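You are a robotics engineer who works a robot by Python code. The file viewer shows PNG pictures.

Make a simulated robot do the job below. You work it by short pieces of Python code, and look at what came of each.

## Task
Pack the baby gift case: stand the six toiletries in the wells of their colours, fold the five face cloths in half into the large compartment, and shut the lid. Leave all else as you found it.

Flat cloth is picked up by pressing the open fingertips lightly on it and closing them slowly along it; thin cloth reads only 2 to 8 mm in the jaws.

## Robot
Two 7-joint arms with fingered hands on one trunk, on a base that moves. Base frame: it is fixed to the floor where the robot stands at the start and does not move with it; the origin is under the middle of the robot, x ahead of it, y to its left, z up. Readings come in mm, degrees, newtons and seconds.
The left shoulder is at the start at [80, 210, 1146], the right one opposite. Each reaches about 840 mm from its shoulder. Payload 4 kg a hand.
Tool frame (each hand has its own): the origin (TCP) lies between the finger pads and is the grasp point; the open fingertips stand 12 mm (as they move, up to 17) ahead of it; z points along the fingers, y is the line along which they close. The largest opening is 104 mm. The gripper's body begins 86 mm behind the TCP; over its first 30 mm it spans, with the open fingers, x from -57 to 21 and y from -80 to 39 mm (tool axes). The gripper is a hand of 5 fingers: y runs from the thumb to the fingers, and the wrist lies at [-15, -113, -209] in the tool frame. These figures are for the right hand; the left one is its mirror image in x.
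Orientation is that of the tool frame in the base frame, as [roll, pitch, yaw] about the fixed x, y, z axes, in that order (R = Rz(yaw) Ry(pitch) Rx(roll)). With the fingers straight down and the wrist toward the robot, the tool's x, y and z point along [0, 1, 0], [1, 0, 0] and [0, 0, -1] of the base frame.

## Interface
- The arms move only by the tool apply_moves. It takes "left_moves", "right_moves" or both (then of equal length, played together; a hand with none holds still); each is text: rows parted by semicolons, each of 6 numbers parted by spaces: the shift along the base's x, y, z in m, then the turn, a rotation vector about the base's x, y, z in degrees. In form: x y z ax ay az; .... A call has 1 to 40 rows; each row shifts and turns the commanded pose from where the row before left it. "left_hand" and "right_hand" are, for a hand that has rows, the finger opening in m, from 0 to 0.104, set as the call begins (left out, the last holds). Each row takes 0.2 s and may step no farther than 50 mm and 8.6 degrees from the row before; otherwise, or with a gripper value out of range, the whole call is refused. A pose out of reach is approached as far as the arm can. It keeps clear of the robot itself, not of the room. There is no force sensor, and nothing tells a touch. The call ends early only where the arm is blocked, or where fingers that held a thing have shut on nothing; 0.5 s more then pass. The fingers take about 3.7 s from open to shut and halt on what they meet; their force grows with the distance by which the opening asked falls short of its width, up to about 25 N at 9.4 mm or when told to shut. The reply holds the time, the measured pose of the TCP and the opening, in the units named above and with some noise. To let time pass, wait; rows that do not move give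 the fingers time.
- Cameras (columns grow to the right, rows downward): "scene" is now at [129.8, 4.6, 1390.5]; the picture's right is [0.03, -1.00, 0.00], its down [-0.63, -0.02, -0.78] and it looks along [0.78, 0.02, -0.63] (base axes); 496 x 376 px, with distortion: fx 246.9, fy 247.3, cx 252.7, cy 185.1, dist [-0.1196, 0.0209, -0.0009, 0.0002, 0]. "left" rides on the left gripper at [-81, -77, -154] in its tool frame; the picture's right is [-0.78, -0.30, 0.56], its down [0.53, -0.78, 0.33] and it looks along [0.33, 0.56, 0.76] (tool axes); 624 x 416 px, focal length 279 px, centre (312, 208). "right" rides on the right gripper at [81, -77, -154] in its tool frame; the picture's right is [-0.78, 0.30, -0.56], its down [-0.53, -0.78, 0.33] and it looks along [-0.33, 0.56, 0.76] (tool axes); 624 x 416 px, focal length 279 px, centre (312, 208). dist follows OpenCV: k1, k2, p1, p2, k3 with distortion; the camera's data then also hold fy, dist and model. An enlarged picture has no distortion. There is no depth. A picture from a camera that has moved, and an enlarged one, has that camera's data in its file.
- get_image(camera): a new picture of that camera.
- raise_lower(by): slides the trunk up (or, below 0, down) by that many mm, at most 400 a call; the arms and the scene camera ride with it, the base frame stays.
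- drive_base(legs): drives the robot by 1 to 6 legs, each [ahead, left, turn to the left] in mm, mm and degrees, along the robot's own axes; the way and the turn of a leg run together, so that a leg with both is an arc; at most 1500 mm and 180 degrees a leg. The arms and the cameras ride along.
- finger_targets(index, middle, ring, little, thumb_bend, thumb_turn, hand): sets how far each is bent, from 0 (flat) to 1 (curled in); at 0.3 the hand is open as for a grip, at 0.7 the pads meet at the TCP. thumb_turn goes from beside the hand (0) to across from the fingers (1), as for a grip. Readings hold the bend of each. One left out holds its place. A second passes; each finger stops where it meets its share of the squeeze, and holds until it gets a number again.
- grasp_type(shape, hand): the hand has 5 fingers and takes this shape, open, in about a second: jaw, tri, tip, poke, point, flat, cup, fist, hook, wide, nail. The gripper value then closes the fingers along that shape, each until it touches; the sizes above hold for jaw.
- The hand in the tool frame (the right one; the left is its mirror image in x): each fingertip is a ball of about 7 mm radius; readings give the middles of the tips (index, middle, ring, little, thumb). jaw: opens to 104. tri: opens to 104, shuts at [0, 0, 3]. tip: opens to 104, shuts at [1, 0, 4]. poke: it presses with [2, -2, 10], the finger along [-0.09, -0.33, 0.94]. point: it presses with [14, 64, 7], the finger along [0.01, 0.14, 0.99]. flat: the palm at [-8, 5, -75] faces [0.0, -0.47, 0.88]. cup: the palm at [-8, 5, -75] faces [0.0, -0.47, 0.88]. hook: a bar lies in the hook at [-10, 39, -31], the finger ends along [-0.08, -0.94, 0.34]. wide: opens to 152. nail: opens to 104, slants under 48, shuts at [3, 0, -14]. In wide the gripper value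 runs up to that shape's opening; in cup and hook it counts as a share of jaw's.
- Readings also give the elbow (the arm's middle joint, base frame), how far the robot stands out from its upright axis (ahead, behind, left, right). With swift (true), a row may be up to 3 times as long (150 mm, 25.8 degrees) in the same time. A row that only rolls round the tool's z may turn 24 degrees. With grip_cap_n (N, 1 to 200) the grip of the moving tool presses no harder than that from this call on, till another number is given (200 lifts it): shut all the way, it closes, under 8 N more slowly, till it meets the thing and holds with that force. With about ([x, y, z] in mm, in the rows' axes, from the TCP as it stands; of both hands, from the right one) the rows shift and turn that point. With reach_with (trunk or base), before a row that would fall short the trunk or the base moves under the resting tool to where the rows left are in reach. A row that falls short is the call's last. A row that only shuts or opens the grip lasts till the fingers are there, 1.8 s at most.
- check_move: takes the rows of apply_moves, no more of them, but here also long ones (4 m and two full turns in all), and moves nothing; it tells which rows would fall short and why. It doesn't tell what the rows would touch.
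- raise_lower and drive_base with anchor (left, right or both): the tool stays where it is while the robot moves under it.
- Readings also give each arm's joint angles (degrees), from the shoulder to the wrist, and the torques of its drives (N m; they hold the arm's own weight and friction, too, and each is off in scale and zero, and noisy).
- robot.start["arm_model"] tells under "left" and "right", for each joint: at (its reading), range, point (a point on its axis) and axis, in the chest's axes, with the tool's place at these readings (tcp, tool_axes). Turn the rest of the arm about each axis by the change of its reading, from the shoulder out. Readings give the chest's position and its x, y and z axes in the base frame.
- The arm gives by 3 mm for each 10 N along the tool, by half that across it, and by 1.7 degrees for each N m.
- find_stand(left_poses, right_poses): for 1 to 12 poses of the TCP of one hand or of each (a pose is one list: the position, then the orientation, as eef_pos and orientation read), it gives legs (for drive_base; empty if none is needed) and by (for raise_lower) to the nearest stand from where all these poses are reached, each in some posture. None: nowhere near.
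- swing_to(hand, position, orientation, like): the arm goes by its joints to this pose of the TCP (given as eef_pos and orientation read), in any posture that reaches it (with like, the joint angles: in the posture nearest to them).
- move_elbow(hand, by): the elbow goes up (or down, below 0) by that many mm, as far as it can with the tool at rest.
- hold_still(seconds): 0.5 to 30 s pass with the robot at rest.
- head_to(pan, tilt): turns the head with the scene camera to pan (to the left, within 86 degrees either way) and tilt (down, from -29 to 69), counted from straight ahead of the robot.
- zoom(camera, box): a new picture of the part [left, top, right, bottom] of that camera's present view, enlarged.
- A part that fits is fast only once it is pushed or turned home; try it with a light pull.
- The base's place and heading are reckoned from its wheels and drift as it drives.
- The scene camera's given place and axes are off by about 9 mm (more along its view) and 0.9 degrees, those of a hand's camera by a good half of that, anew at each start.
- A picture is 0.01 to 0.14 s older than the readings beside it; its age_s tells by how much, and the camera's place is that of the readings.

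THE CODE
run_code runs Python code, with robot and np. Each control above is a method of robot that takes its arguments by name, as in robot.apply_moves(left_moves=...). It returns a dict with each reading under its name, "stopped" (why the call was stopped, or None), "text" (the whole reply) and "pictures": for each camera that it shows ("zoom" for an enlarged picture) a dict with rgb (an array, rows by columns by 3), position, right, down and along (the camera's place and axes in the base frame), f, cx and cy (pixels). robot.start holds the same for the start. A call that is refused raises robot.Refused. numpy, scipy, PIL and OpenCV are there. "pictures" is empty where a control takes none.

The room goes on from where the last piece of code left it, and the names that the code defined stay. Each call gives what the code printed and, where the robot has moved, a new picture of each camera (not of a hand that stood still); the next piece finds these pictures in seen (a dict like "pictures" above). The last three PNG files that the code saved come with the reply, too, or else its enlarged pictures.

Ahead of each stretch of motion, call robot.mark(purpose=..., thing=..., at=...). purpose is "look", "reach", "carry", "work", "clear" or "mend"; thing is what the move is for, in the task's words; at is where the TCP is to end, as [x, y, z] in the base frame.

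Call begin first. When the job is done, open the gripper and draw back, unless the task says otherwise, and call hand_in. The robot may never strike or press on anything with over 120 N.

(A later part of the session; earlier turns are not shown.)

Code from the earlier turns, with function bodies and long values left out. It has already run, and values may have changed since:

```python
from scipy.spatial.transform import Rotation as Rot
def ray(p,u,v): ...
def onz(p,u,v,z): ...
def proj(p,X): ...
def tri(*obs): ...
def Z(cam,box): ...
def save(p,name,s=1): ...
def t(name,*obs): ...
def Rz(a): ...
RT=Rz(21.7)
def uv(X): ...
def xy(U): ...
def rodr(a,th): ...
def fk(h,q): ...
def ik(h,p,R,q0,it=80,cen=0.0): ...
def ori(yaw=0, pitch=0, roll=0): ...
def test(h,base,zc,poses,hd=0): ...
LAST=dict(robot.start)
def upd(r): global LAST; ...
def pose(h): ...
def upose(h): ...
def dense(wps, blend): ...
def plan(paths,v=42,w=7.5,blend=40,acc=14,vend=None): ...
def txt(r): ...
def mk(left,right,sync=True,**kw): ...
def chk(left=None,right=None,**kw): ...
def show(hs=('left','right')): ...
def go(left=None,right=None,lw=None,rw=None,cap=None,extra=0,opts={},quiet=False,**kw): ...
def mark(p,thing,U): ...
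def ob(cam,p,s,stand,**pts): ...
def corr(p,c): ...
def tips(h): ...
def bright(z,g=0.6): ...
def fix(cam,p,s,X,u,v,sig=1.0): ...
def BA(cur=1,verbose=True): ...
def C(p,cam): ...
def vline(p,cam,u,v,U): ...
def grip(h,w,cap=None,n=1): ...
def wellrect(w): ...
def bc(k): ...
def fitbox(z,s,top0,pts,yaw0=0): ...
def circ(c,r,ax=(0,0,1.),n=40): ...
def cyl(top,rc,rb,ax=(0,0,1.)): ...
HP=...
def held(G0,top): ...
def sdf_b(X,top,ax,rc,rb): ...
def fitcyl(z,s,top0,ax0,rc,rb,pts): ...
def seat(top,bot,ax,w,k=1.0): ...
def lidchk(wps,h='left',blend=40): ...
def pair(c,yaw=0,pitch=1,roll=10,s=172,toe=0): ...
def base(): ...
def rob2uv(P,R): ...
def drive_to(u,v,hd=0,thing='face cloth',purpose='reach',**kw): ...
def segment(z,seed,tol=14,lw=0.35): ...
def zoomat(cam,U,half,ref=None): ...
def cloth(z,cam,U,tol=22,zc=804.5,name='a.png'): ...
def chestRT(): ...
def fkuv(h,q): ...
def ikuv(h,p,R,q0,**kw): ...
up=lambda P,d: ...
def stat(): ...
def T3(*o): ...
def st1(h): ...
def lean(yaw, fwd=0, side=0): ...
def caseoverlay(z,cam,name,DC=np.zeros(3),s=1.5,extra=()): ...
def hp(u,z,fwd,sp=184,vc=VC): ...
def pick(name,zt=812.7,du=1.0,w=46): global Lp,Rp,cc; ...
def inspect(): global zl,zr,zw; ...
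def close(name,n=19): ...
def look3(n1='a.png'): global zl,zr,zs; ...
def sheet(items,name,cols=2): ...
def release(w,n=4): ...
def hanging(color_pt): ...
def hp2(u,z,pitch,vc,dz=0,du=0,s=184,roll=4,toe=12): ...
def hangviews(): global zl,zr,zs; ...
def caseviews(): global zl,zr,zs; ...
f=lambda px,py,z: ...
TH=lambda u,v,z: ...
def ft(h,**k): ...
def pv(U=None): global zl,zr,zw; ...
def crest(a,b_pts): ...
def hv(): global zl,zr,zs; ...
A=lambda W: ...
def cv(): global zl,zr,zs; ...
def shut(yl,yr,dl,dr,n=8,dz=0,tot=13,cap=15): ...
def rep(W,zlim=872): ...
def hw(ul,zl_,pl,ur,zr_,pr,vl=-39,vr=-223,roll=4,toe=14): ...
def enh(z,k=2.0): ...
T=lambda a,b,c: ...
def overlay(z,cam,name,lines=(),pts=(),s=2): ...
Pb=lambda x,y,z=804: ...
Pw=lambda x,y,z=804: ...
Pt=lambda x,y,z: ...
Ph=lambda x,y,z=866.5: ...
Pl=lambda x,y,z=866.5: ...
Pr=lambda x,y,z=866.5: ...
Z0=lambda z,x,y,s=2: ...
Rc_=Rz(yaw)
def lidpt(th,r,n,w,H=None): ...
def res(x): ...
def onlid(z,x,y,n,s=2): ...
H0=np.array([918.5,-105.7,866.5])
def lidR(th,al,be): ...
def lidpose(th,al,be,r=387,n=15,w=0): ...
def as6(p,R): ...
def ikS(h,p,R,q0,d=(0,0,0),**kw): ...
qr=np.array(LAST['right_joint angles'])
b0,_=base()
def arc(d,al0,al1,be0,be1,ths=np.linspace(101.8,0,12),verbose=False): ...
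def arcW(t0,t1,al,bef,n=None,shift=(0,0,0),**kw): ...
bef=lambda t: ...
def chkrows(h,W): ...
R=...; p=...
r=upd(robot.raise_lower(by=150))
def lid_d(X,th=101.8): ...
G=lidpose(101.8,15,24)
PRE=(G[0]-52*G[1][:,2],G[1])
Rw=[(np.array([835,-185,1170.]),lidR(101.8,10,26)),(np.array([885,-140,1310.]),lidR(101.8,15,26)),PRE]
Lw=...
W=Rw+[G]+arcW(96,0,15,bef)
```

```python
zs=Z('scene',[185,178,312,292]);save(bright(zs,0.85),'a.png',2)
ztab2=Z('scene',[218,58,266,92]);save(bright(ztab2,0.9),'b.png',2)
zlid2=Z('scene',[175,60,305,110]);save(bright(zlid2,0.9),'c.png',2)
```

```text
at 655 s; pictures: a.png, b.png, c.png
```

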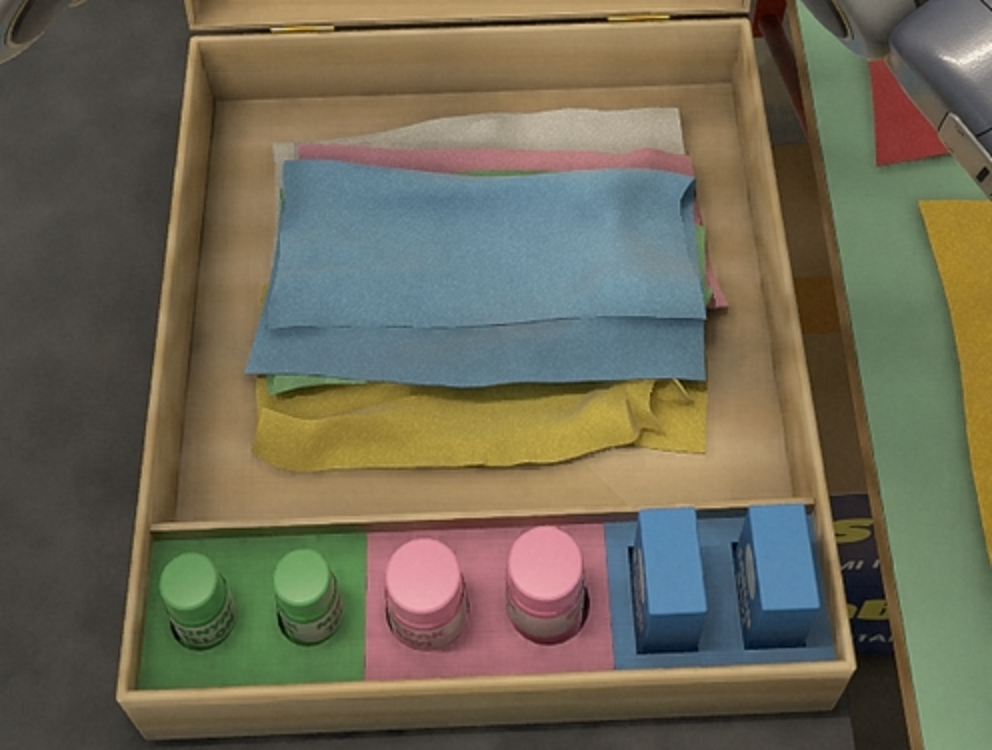

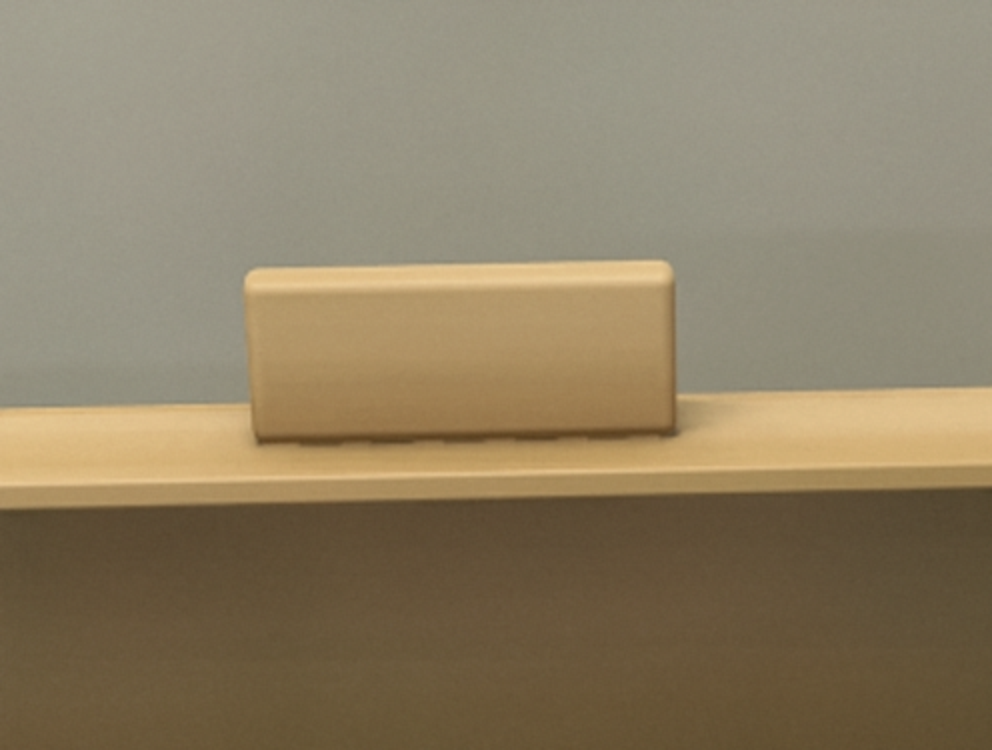

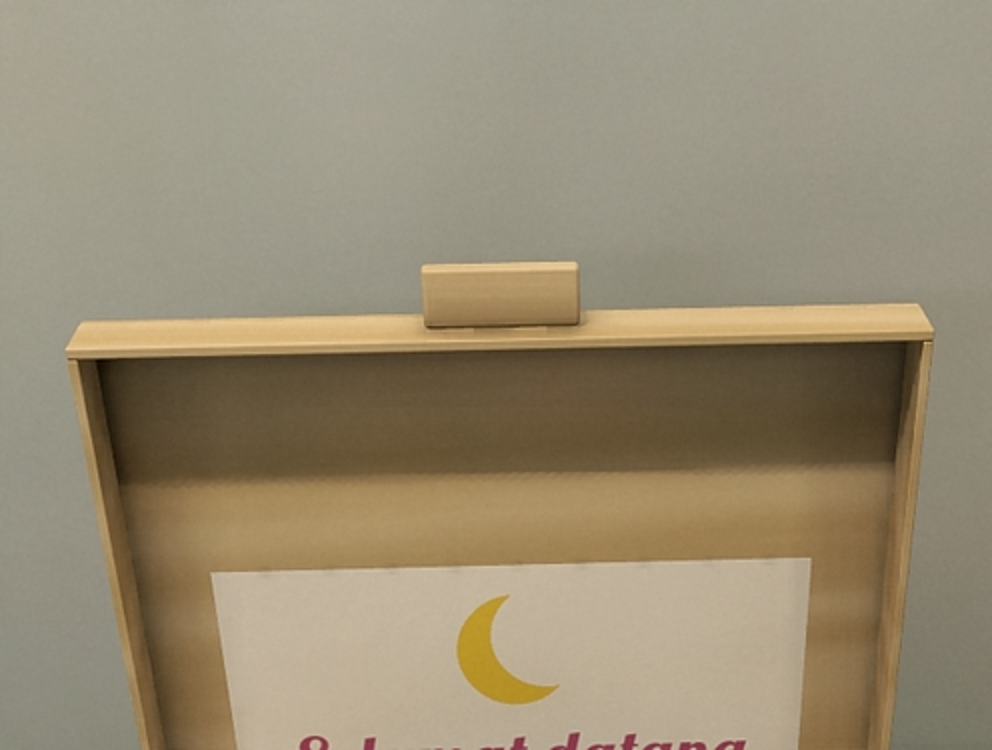

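```python
def hookpose(th,al,be,r=387,n=33,w=44):
    R=lidR(th,al,be);return lidpt(th,r,n,0)-R@np.array([0,w/2+7,3.5]),R
G=hookpose(101.8,13,24);PRE=(G[0]+Rc_@np.array([3,0,48]),G[1])
Rw=[(np.array([835,-185,1170.]),lidR(101.8,10,26)),(np.array([880,-135,1305.]),lidR(101.8,13,26)),PRE]
print(G[0],PRE[0]);lidchk(Rw,'right');print(chkrows('right',Rw+[G,hookpose(95,13,14,n=29),hookpose(89,13,4,n=29)]+arcW(86,0,13,lambda t:np.interp(t,[0,40,86],[-12,0,4]),n=None)).split('right fingertips')[0])
mark('reach','lid',PRE[0])
go(Lw,Rw,rw=44,lw=40,extra=1,blend=60,vend=8)
zr=Z('right',[200,150,420,370]);save(bright(zr,0.7),'a.png',1.5)
zs=Z('scene',[205,35,290,100]);save(bright(zs,0.9),'b.png',2)
```

```text
[1000.8 -102.9 1235.8] [1003.8 -102.8 1283.8]
lid clearance 39 at [ 972.9 -110.8 1289.1]
every row is in reach

left uvz [ 639.7  239.9 1141.2] z [0.15, -0.1, -0.98] y [0.95, -0.25, 0.18] w 36.1 q [102.0, 54.0, -72.0, 112.0, 76.0, -72.0, -17.0] elb [ 235.  299. 1184.]
right uvz [1004.8 -103.6 1284.4] z [0.2, 0.24, -0.95] y [0.98, 0.05, 0.21] w 42.8 q [-9.0, 88.0, -36.0, 27.0, 30.0, -59.0, 27.0] elb [ 608. -309. 1342.]
at 659 s; pictures: scene, right, left, a.png, b.png
```

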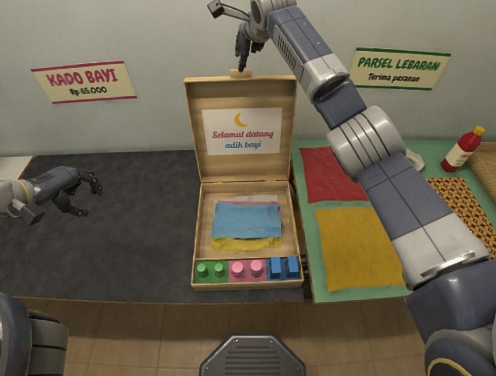

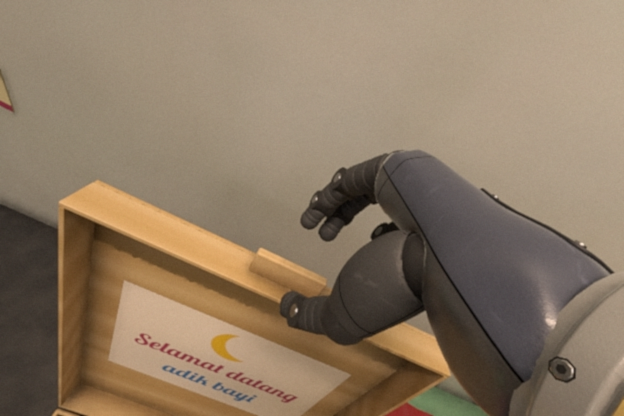

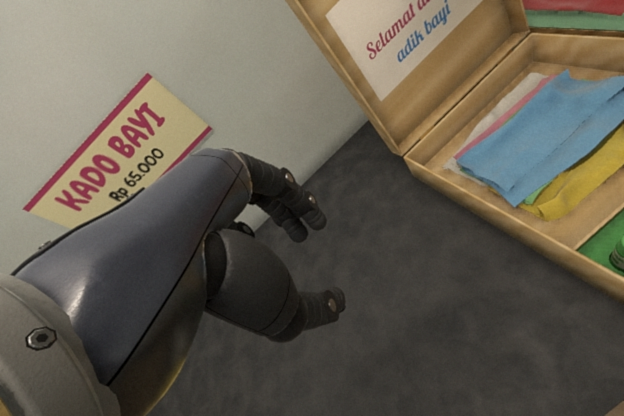

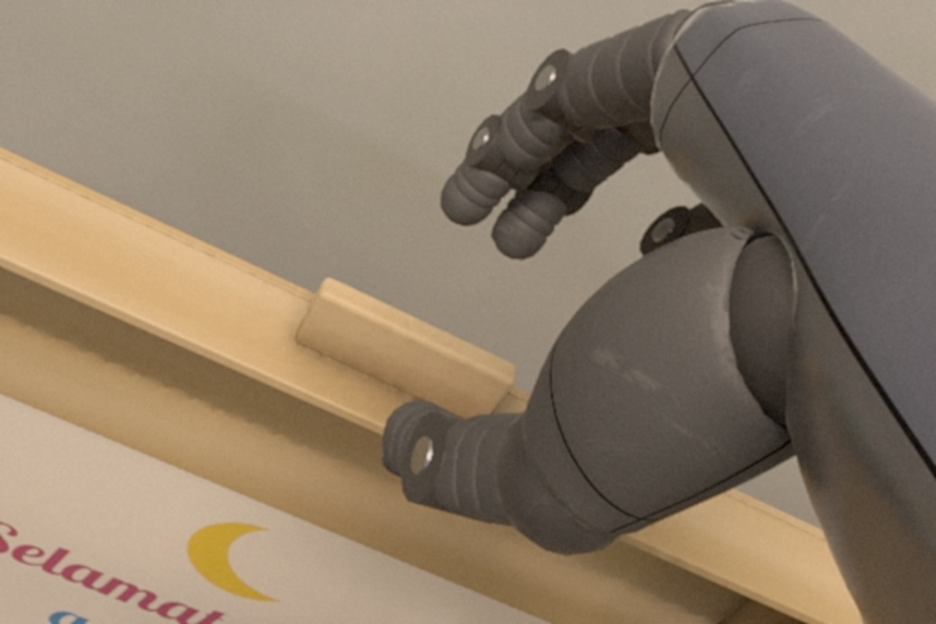

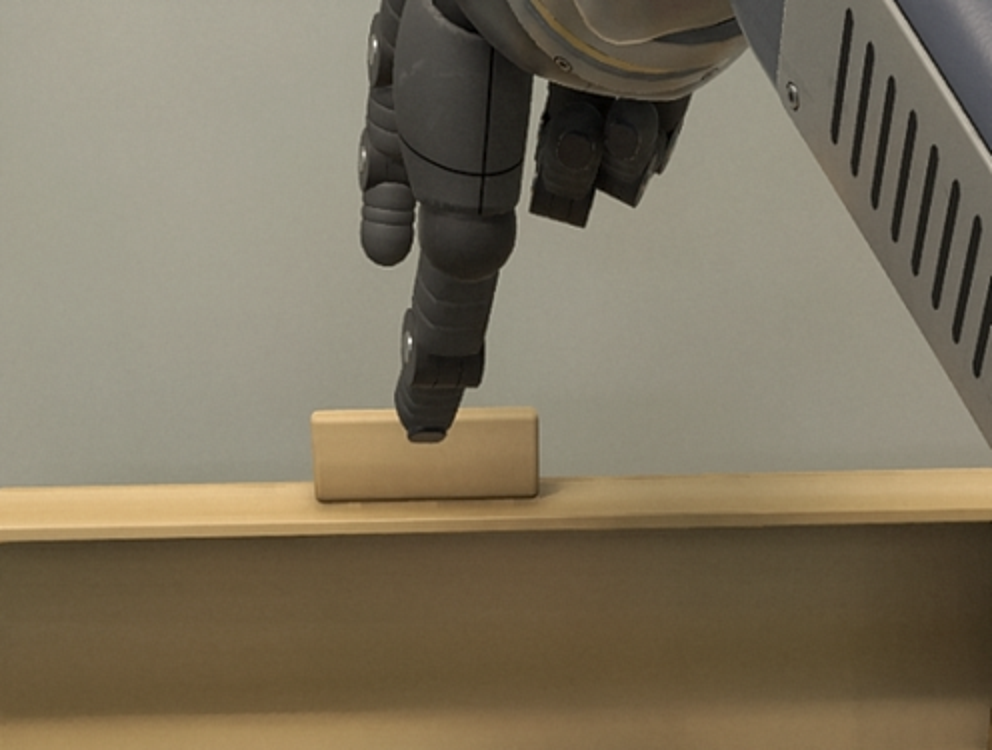

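```python
def inlid(X,th=101.8):
    t=np.radians(th);er=Rc_@np.array([-np.cos(t),0,np.sin(t)]);en=Rc_@np.array([np.sin(t),0,np.cos(t)]);d=np.array(X)-H0;return np.array([d@er,d@en,d@Rc_[:,1]]).round(1)
for n,a,b in(('top front L',(311,420),(319,292)),('top back L',(316,411),(327,278)),('base front L',(318,501),(296,342)),('top front R',(538,416),(511,383)),('top back R',(534,407),(515,366))):
    X,e=T3((zs,'scene',2,*a),(zr,'right',1.5,*b));print(n,X,inlid(X),e)
sr=seen['right']
for n,a,b in(('lid front L',(66,350),(58,203)),('lid back L',(80,322),(97,180)),('lid front R',(934,332),(451,372))):
    X,e=T3((zlid2,'scene',2,*a),(sr,'right',1,*b));print(n,X,inlid(X),e)
print([inlid(uv(t)) for t in tips('right')[[0,1,4]]])
```

```text
top front L [1016.   -70.7 1250.5] [396.1  18.3  30.7] [0.3, 0.3]
top back L [1021.6  -71.3 1250. ] [396.7  23.9  29.9] [0.6, 0.6]
base front L [1011.   -71.8 1231.2] [376.1  17.3  29.9] [0.1, 0.1]
top front R [1019.3 -130.  1249.6] [395.4  19.2 -28.7] [0.7, 0.7]
top back R [1024.7 -129.4 1249.6] [396.5  24.5 -28.3] [0.1, 0.1]
lid front L [ 990.3   63.  1233.1] [375.    2.5 165.4] [0.1, 0.1]
lid back L [1024.7   65.5 1225.5] [374.7  37.7 166.4] [0.1, 0.1]
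lid front R [1011.2 -267.7 1230.1] [ 373.5    9.4 -165.9] [1.3, 1.3]
[array([437.3,  25.8,   8.2]), array([433.1,  28.1,  -9.3]), array([412.2, -27.4,  -1.2])]
at 659 s; pictures: none, as the robot has not moved
```

```python
G=hookpose(102.2,13,24,r=387,n=34)
mark('reach','lid',G[0])
go(right=[up(G,[1,0,18]),G],v=16,acc=8,vend=5,blend=8,quiet=True);q0=np.array(LAST['right_joint torques'])
print([inlid(uv(t),102.2) for t in tips('right')[[0,1,4]]],q0)
G1=hookpose(98.8,13,20,r=387,n=29.5)
mark('work','lid',G1[0])
go(right=[G1],v=7,acc=4,vend=5,extra=1);print(G1[0],LAST['right_joint torques'],[inlid(uv(t),98.8) for t in tips('right')[[0,1,4]]])
zr=Z('right',[200,150,420,370]);save(bright(zr,0.7),'a.png',1.5)
zs2=Z('scene',[185,178,312,292]);save(bright(zs2,0.85),'b.png',2)
```

```text
[array([388.5,  32.5,   9.2]), array([384.3,  34.6,  -8.4]), array([363.6, -20.9,   0.3])] [ 0.2 19.1  2.2  5.6 -0.1  0.7 -0. ]
right uvz [ 978.2 -103.9 1242.3] z [0.18, 0.23, -0.96] y [0.98, 0.04, 0.2] w 43.7 q [-5.0, 79.0, -39.0, 41.0, 28.0, -63.0, 34.0] elb [ 602. -332. 1296.]
[ 977.7 -103.9 1242.1] [-0.15, 17.9, 2.94, 5.48, -0.19, 0.48, 0.02] [array([389.1,  30.6,   9. ]), array([384.9,  30.9,  -8.8]), array([367.9, -25.9,  -0.2])]
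at 662 s; pictures: scene, right, a.png, b.png
```

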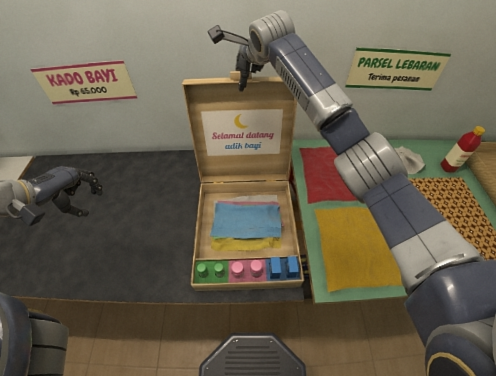

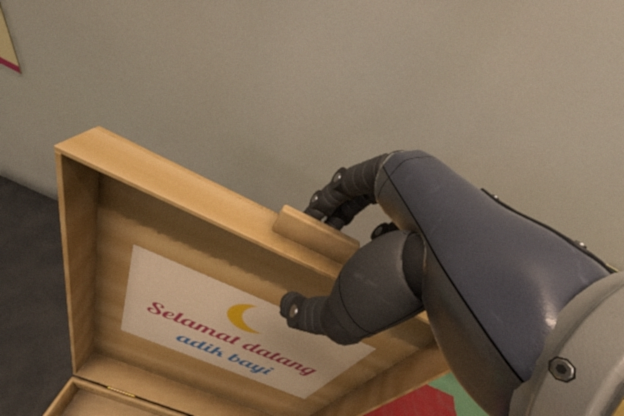

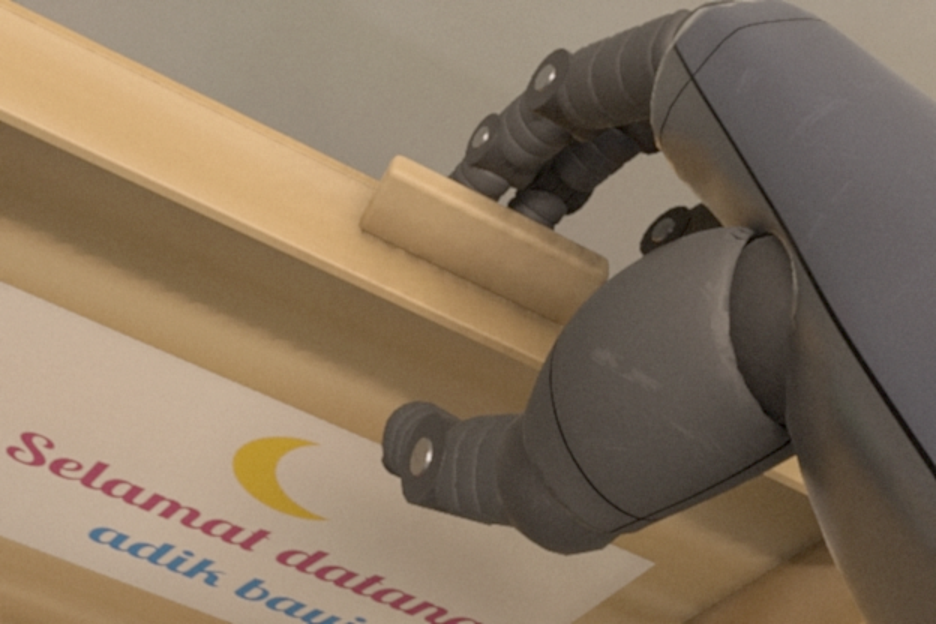

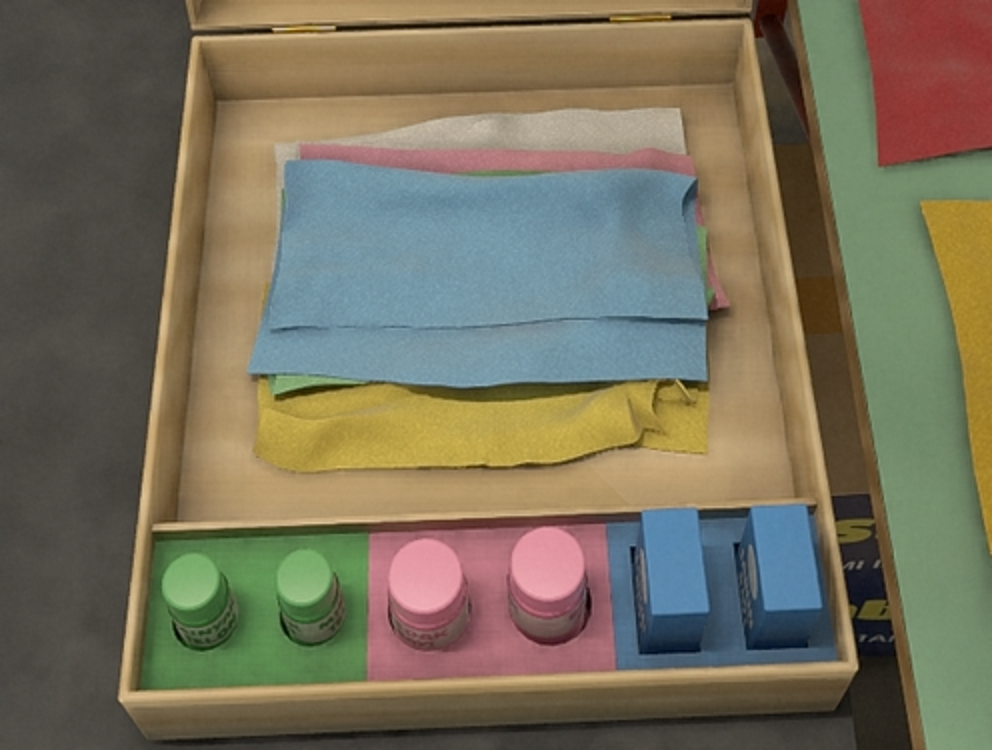

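```python
W=[hookpose(94,13,11,r=387,n=29.5),hookpose(89,13,2,r=387,n=29.5)]
mark('work','lid',W[-1][0])
go(right=W,v=16,w=5,acc=8,vend=6,quiet=True)
r=upd(robot.apply_moves(right_moves=txt(np.zeros((6,6))),right_hand=0.0,grip_cap_n=10));print(r['stopped'],r['right_width'],r['right_fingertips'])
show(['right']);print([inlid(uv(t),86.3) for t in tips('right')[[0,1,4]]],LAST['right_joint torques'])
zr=Z('right',[200,150,420,370]);save(bright(zr,0.7),'a.png',1.5)
zs=Z('scene',[205,50,290,115]);save(bright(zs,0.9),'b.png',2)
```

```text
None 12.7 [[8.2, 20.7, 2.6], [-8.9, 19.9, 3.9], [-25.2, -4.9, -64.5], [-36.4, -6.6, -69.2], [0.5, 1.1, 0.6]]
right uvz [ 911.7 -106.9 1256.6] z [0.04, 0.23, -0.97] y [1.0, 0.04, 0.05] w 12.7 q [-3.0, 78.0, -38.0, 55.0, 30.0, -81.0, 38.0] elb [ 601. -343. 1287.]
[array([388.8,  39.1,   7.6]), array([383.7,  38.1,  -8.8]), array([389.2,  19.4,  -0.3])] [0.24, 17.22, 3.39, 4.85, -0.28, 0.51, 0.01]
at 668 s; pictures: scene, right, a.png, b.png
```

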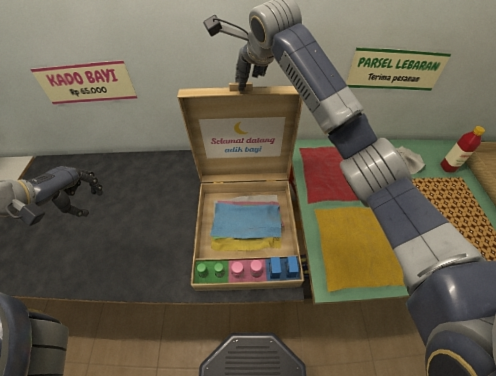

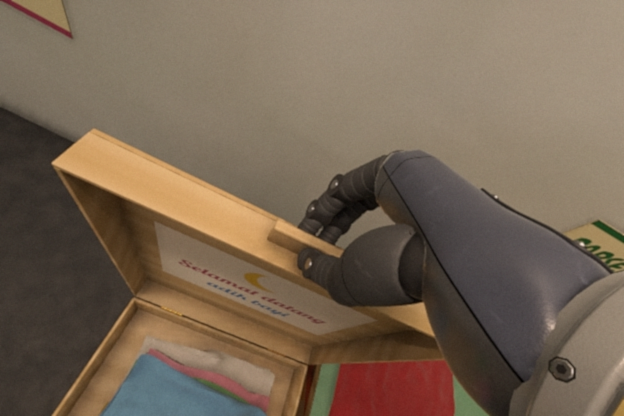

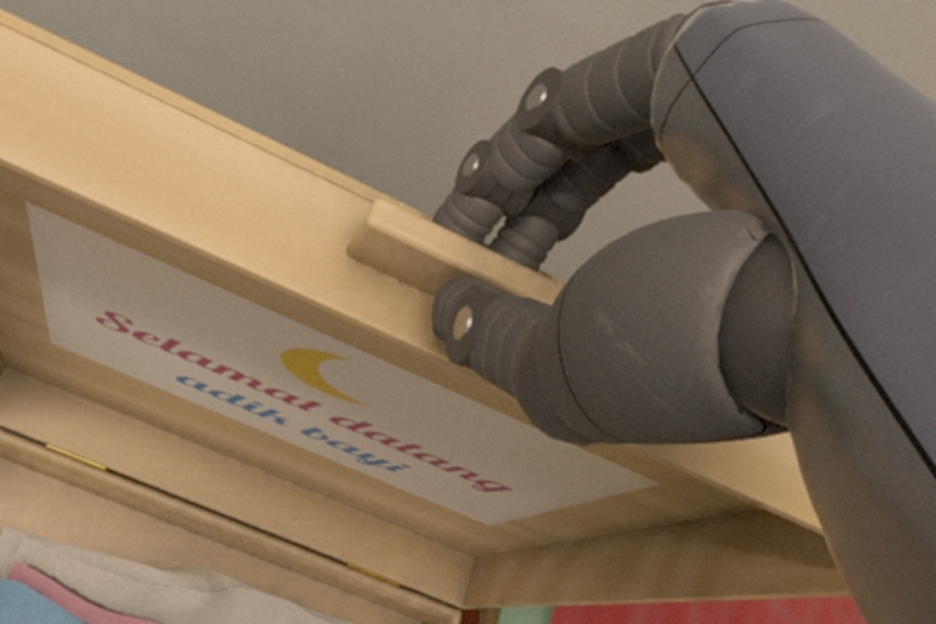

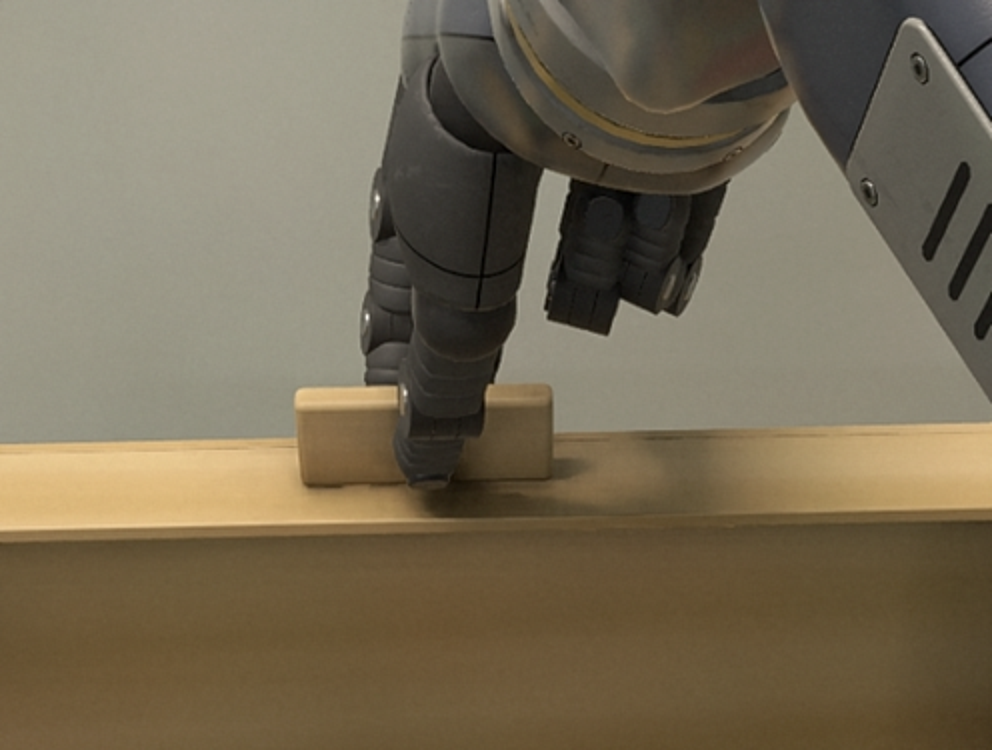

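```python
p0,Rr0=upose('right');pc=np.array([0,10.7,2.0]);X0=p0+Rr0@pc;thN=87.85;print(inlid(X0,thN))
ax=Rc_[:,1]
def lidgo(th,db,dr=0):
    Q=Rot.from_rotvec(-ax*np.radians(thN-th)).as_matrix();R=Rot.from_rotvec(-ax*np.radians(db)).as_matrix()@Q@Rr0
    X=H0+Q@(X0-H0);X=X+dr*(X-H0)/np.linalg.norm(X-H0);return X-R@pc,R
print(lidgo(0,0),inlid(lidgo(0,0)[0]+lidgo(0,0)[1]@pc,0))
for be in(0,-6,-10,-14):
    W=[lidgo(t,be*np.clip((40-t)/40,0,1)) for t in np.linspace(thN,-1,16)[1:]]
    print(be,chkrows('right',W).split('right fingertips')[0][:300])
```

```text
[388.3  18.5  -0.5]
(array([ 528.8, -123.6,  874.3]), array([[-0.3, -0. ,  1. ],
       [ 1. , -0. ,  0.3],
       [ 0. ,  1. ,  0. ]])) [388.3  18.5  -0.5]
0 right hand would fall short: row 15 (row 15: joint 6 at its end (1 is at the shoulder); short by 29.0 mm and 4.0 degrees; the last pose is in reach with the trunk moved by -100.0 mm; with reach_with the robot looks for a place from which the rows are in reach)

-6 right hand would fall short: row 15 (row 15: joint 4, 6 at its end (1 is at the shoulder); short by 12.0 mm and 2.0 degrees; the last pose is in reach with the trunk moved by -100.0 mm; with reach_with the robot looks for a place from which the rows are in reach)

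-10 every row is in reach

-14 every row is in reach
at 668 s; pictures: scene
```

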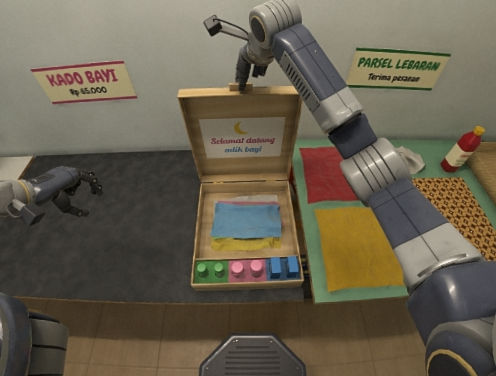

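```python
W=[lidgo(t,0) for t in np.linspace(thN,46,15)[1:]]
mark('work','lid',lidgo(0,-6)[0])
go(right=W,v=28,acc=7,vend=8,blend=0,extra=0);print(LAST['right_fingertips'],LAST['right_joint torques'])
p,R=upose('right');print(inlid(p+R@pc,46))
zr=Z('right',[200,150,420,370]);save(bright(zr,0.7),'a.png',1.5)
```

```text
right uvz [ 653.2 -118.3 1152.5] z [0.68, 0.26, -0.69] y [0.71, 0.03, 0.71] w 12.5 q [53.0, 24.0, -119.0, 123.0, -52.0, -68.0, 75.0] elb [ 375. -461. 1096.]
[[8.1, 18.7, 3.1], [-8.9, 19.9, 3.9], [-25.7, -3.4, -65.7], [-37.2, -6.4, -71.0], [0.0, 1.0, 1.2]] [0.25, 2.85, 2.09, 6.92, -1.21, 0.35, 0.1]
[388.4  18.4  -0.6]
at 671 s; pictures: scene, right, a.png
```

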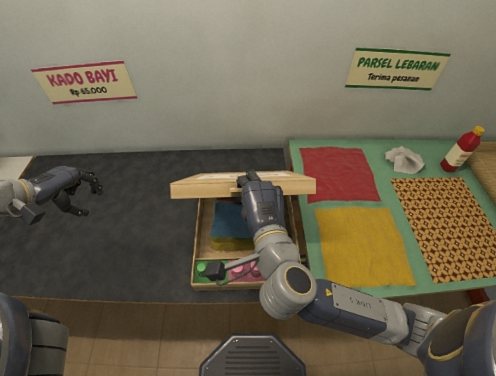

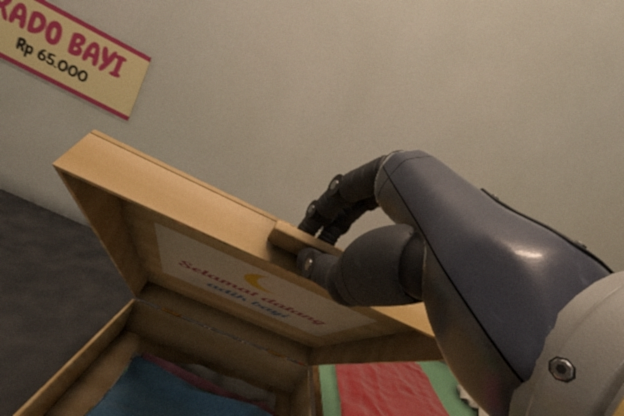

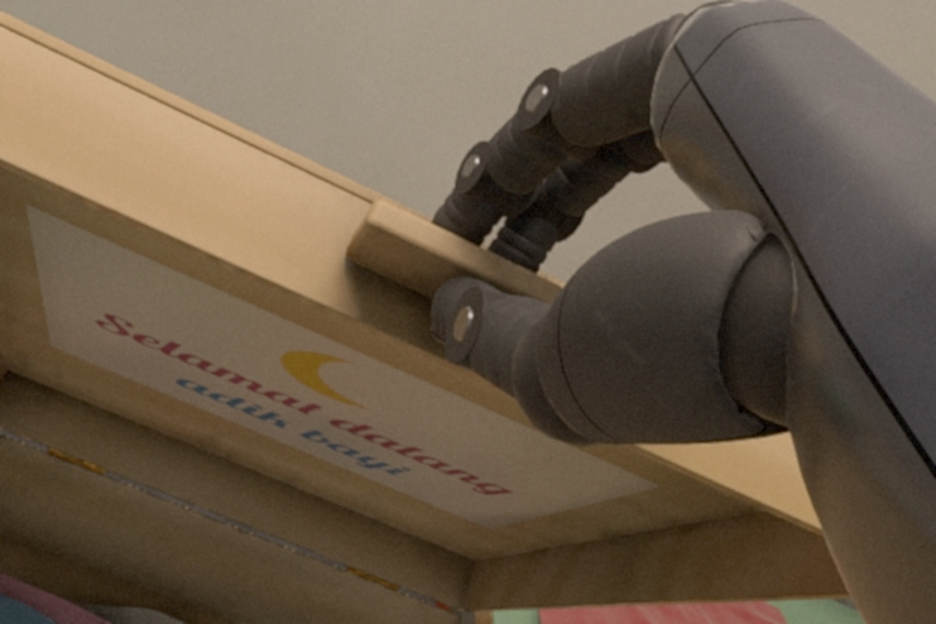

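```python
mark('work','lid',lidgo(0,-6)[0])
r=upd(robot.raise_lower(by=-110,anchor='right'));print(r['stopped'],r['chest position']);show(['right'])
p,R=upose('right');print(inlid(p+R@pc,46),LAST['right_width'])
bfun=lambda t:-7*np.clip((40-t)/40,0,1)
W=[lidgo(t,bfun(t)) for t in np.linspace(46,-1,17)[1:]]
txt_=chkrows('right',W).split('right fingertips')[0];print(txt_)
if 'every row' in txt_:
    W=[lidgo(t,bfun(t)) for t in np.linspace(46,7,14)[1:]]
    go(right=W,v=24,acc=7,vend=6,blend=0);print(LAST['right_fingertips'],LAST['right_joint torques'])
    p,R=upose('right');print(inlid(p+R@pc,7))
zr=Z('right',[100,100,480,400]);save(bright(zr,0.7),'a.png',1.5)
```

```text
None [265.7, -42.4, 1257.1]
right uvz [ 652.7 -118.2 1152.3] z [0.68, 0.26, -0.69] y [0.71, 0.03, 0.7] w 12.3 q [9.0, 27.0, -70.0, 133.0, -36.0, -85.0, 52.0] elb [ 438. -387.  988.]
[388.6  17.9  -0.5] 12.3
every row is in reach

right uvz [ 531.  -123.4  922.2] z [0.94, 0.27, -0.2] y [0.21, 0.01, 0.98] w 12.2 q [-60.0, -21.0, -15.0, 80.0, -132.0, -82.0, 132.0] elb [ 253. -460.  984.]
[[9.5, 18.6, 3.6], [-10.6, 18.3, 4.0], [-25.7, -3.4, -65.7], [-37.2, -6.4, -71.0], [0.3, 0.7, 2.0]] [0.53, 1.89, 1.44, 6.75, -0.9, -1.34, 0.04]
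[388.9  18.5  -0.3]
at 679 s; pictures: scene, right, left, a.png
```

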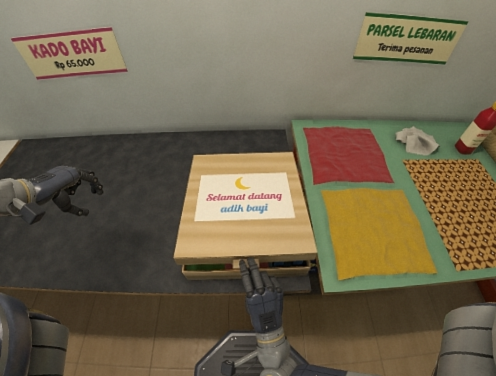

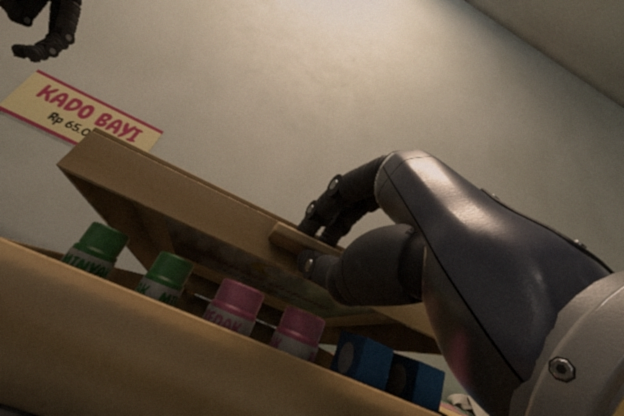

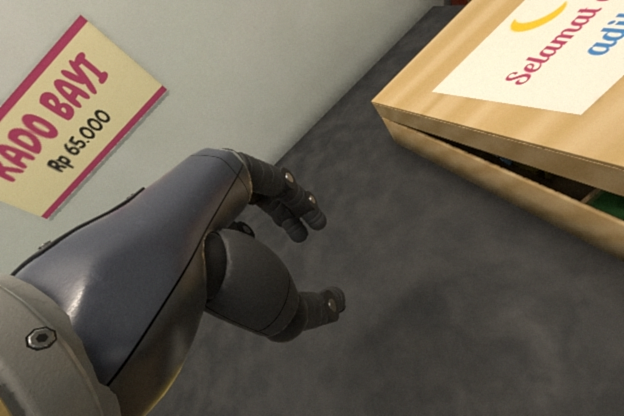

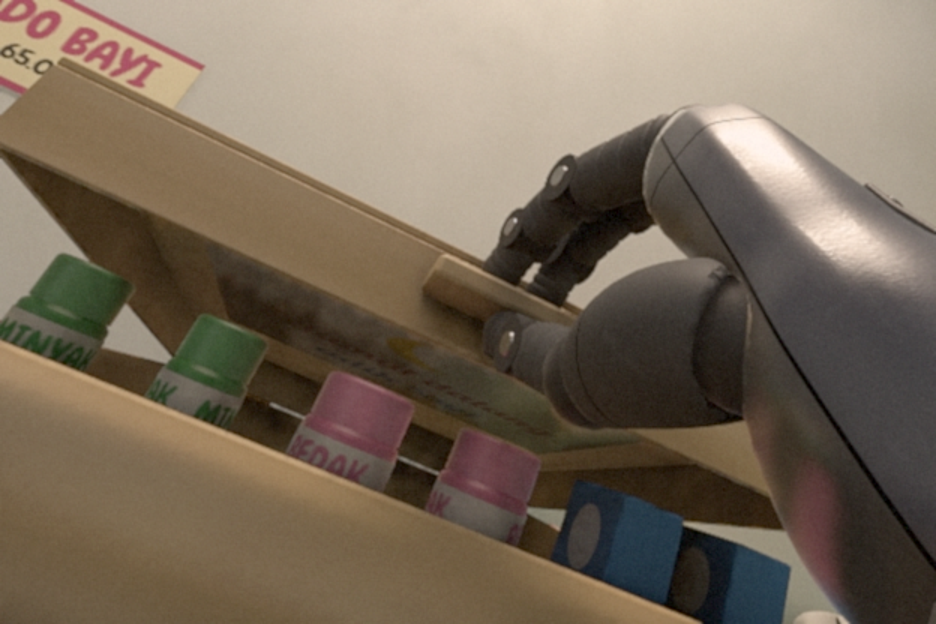

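```python
W=[lidgo(t,bfun(t)) for t in(4.5,2,-0.3)]
mark('work','lid',W[-1][0])
go(right=W,v=10,acc=6,vend=2.5,blend=0,extra=1);print(LAST['right_fingertips'],LAST['right_joint torques'])
p,R=upose('right');print(inlid(p+R@pc,0),W[-1][0])
zr=Z('right',[30,110,260,290]);save(bright(zr,0.6),'a.png',1.5)
zl=Z('left',[350,40,624,260]);save(bright(zl,0.8),'b.png',1.5)
```

```text
right uvz [ 527.2 -123.6  873.5] z [0.96, 0.26, -0.09] y [0.09, 0.0, 1.0] w 12.2 q [-60.0, -12.0, -16.0, 59.0, -134.0, -95.0, 140.0] elb [ 274. -423.  968.]
[[9.5, 18.6, 3.6], [-10.6, 18.3, 4.0], [-25.7, -3.4, -65.7], [-37.2, -6.4, -71.0], [-0.2, -0.2, 2.0]] [0.87, 2.57, 1.72, 5.83, -0.2, -1.08, -0.05]
[388.8  17.5  -0.4] [ 527.5 -123.6  872.5]
at 681 s; pictures: scene, right, a.png, b.png
```

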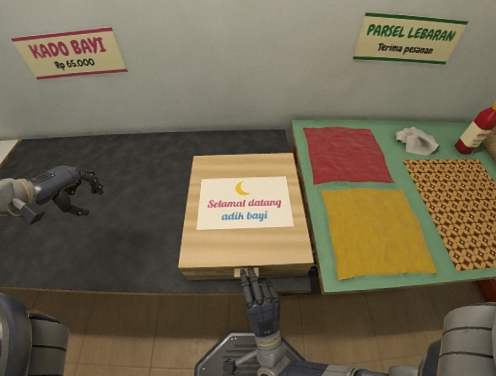

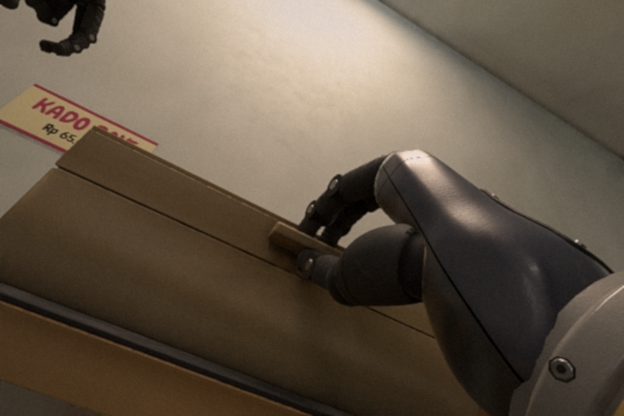

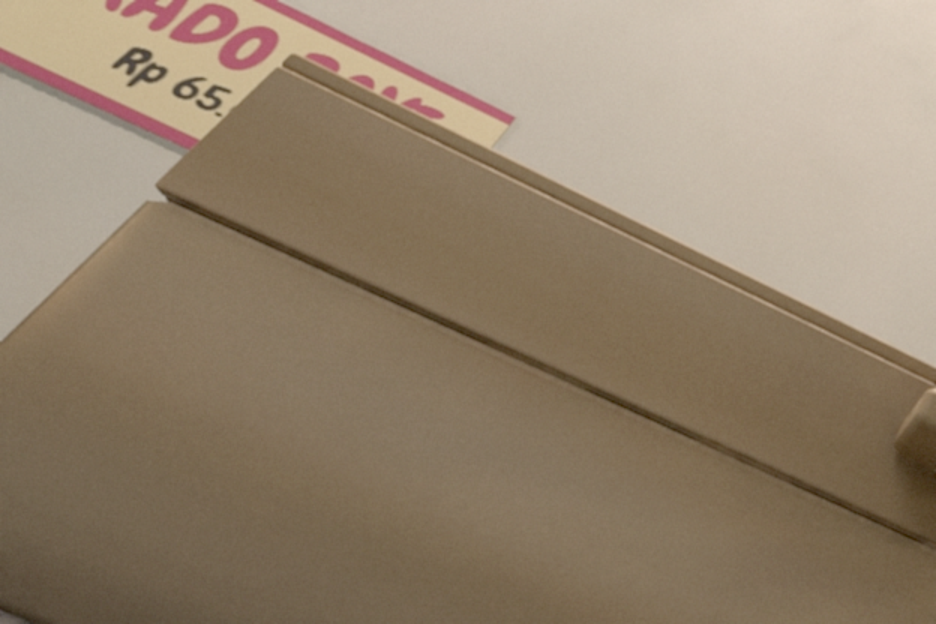

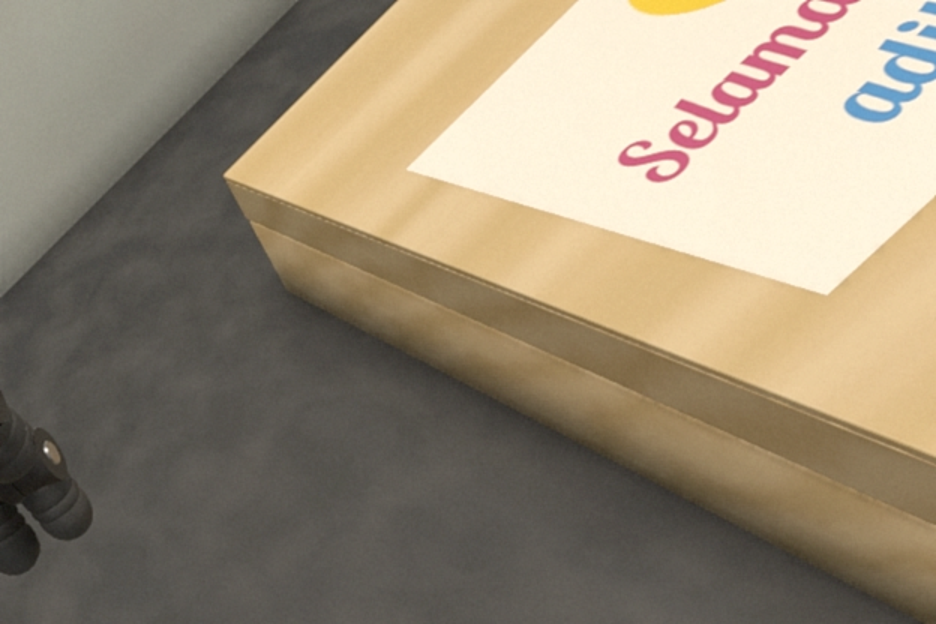

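```python
zr0=zr
W=[lidgo(-1.1,-7)]
mark('work','lid',W[-1][0])
go(right=W,v=2.5,acc=2.5,vend=2.5,blend=0,extra=1);print(LAST['right_fingertips'],LAST['right_joint torques'])
p,R=upose('right');print(inlid(p+R@pc,0),W[-1][0])
zr=Z('right',[30,110,260,290]);save(bright(zr,0.6),'a.png',1.5)
def seam(z,pts):
    out=[]
    for x,y in pts:
        o,d=ray(C(z,'right'),x/1.5,y/1.5);o=uv(o);d=RT.T@d;n=Rc_[:,0];k=((H0-375*n)-o)@n/(d@n);out.append((o+k*d).round(1))
    return out
print(seam(zr0,[(157,186),(148,202),(286,58)]))
```

```text
right uvz [ 526.9 -123.7  870.4] z [0.96, 0.26, -0.08] y [0.08, -0.01, 1.0] w 13.1 q [-60.0, -11.0, -16.0, 57.0, -134.0, -97.0, 141.0] elb [ 277. -418.  967.]
[[8.6, 21.3, 3.8], [-9.3, 21.9, 3.7], [-25.7, -3.4, -65.7], [-37.2, -6.4, -71.0], [0.4, 1.5, 1.0]] [0.52, -0.25, 1.02, 2.94, 0.84, 0.71, -0.1]
[389.2  14.4  -0.6] [ 527.5 -123.6  867.1]
[array([536.6,  43.4, 868. ]), array([536.7,  42.5, 864.8]), array([536.6,  43.9, 900.6])]
at 682 s; pictures: scene, right, a.png
```

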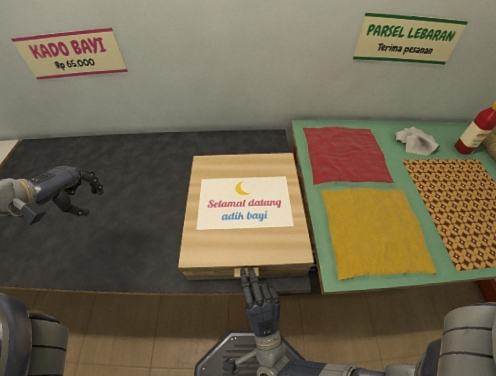

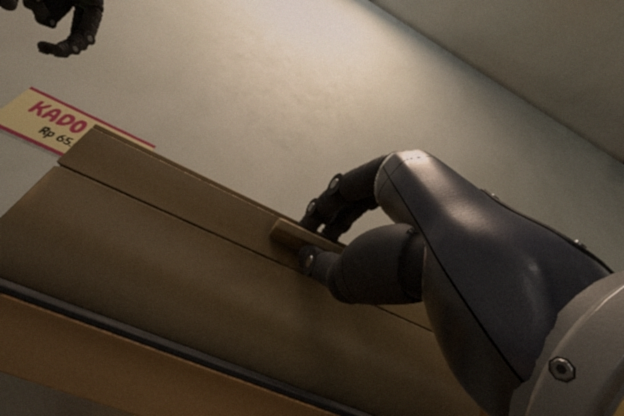

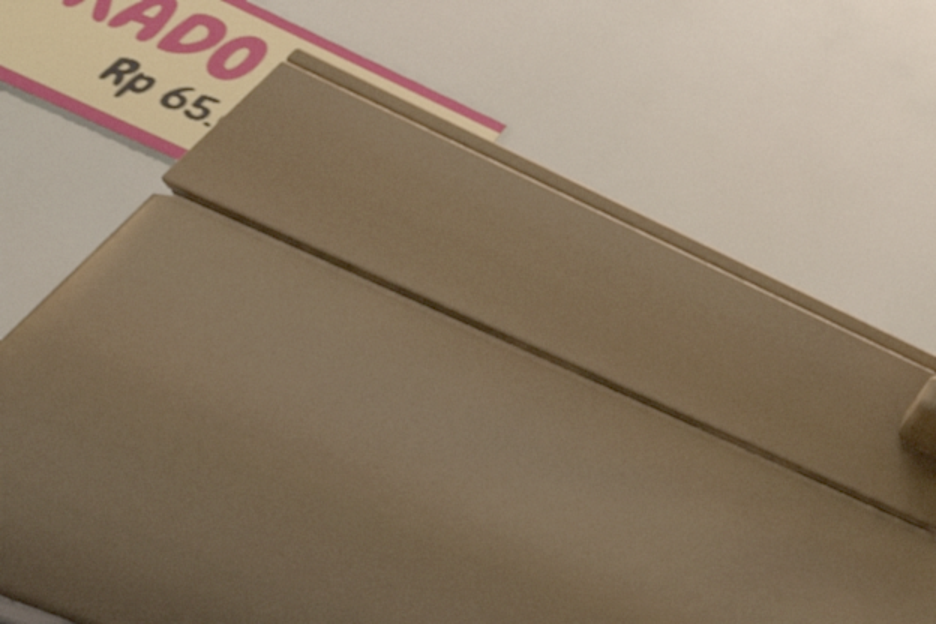

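```python
za=Z('scene',[170,145,325,285]);save(bright(za,0.9),'a.png',2)
zl=Z('left',[360,80,430,170]);save(bright(zl,0.8),'b.png',1.5)
zl2=Z('left',[520,150,624,290]);save(bright(zl2,0.8),'c.png',1.5)
```

```text
at 682 s; pictures: a.png, b.png, c.png
```

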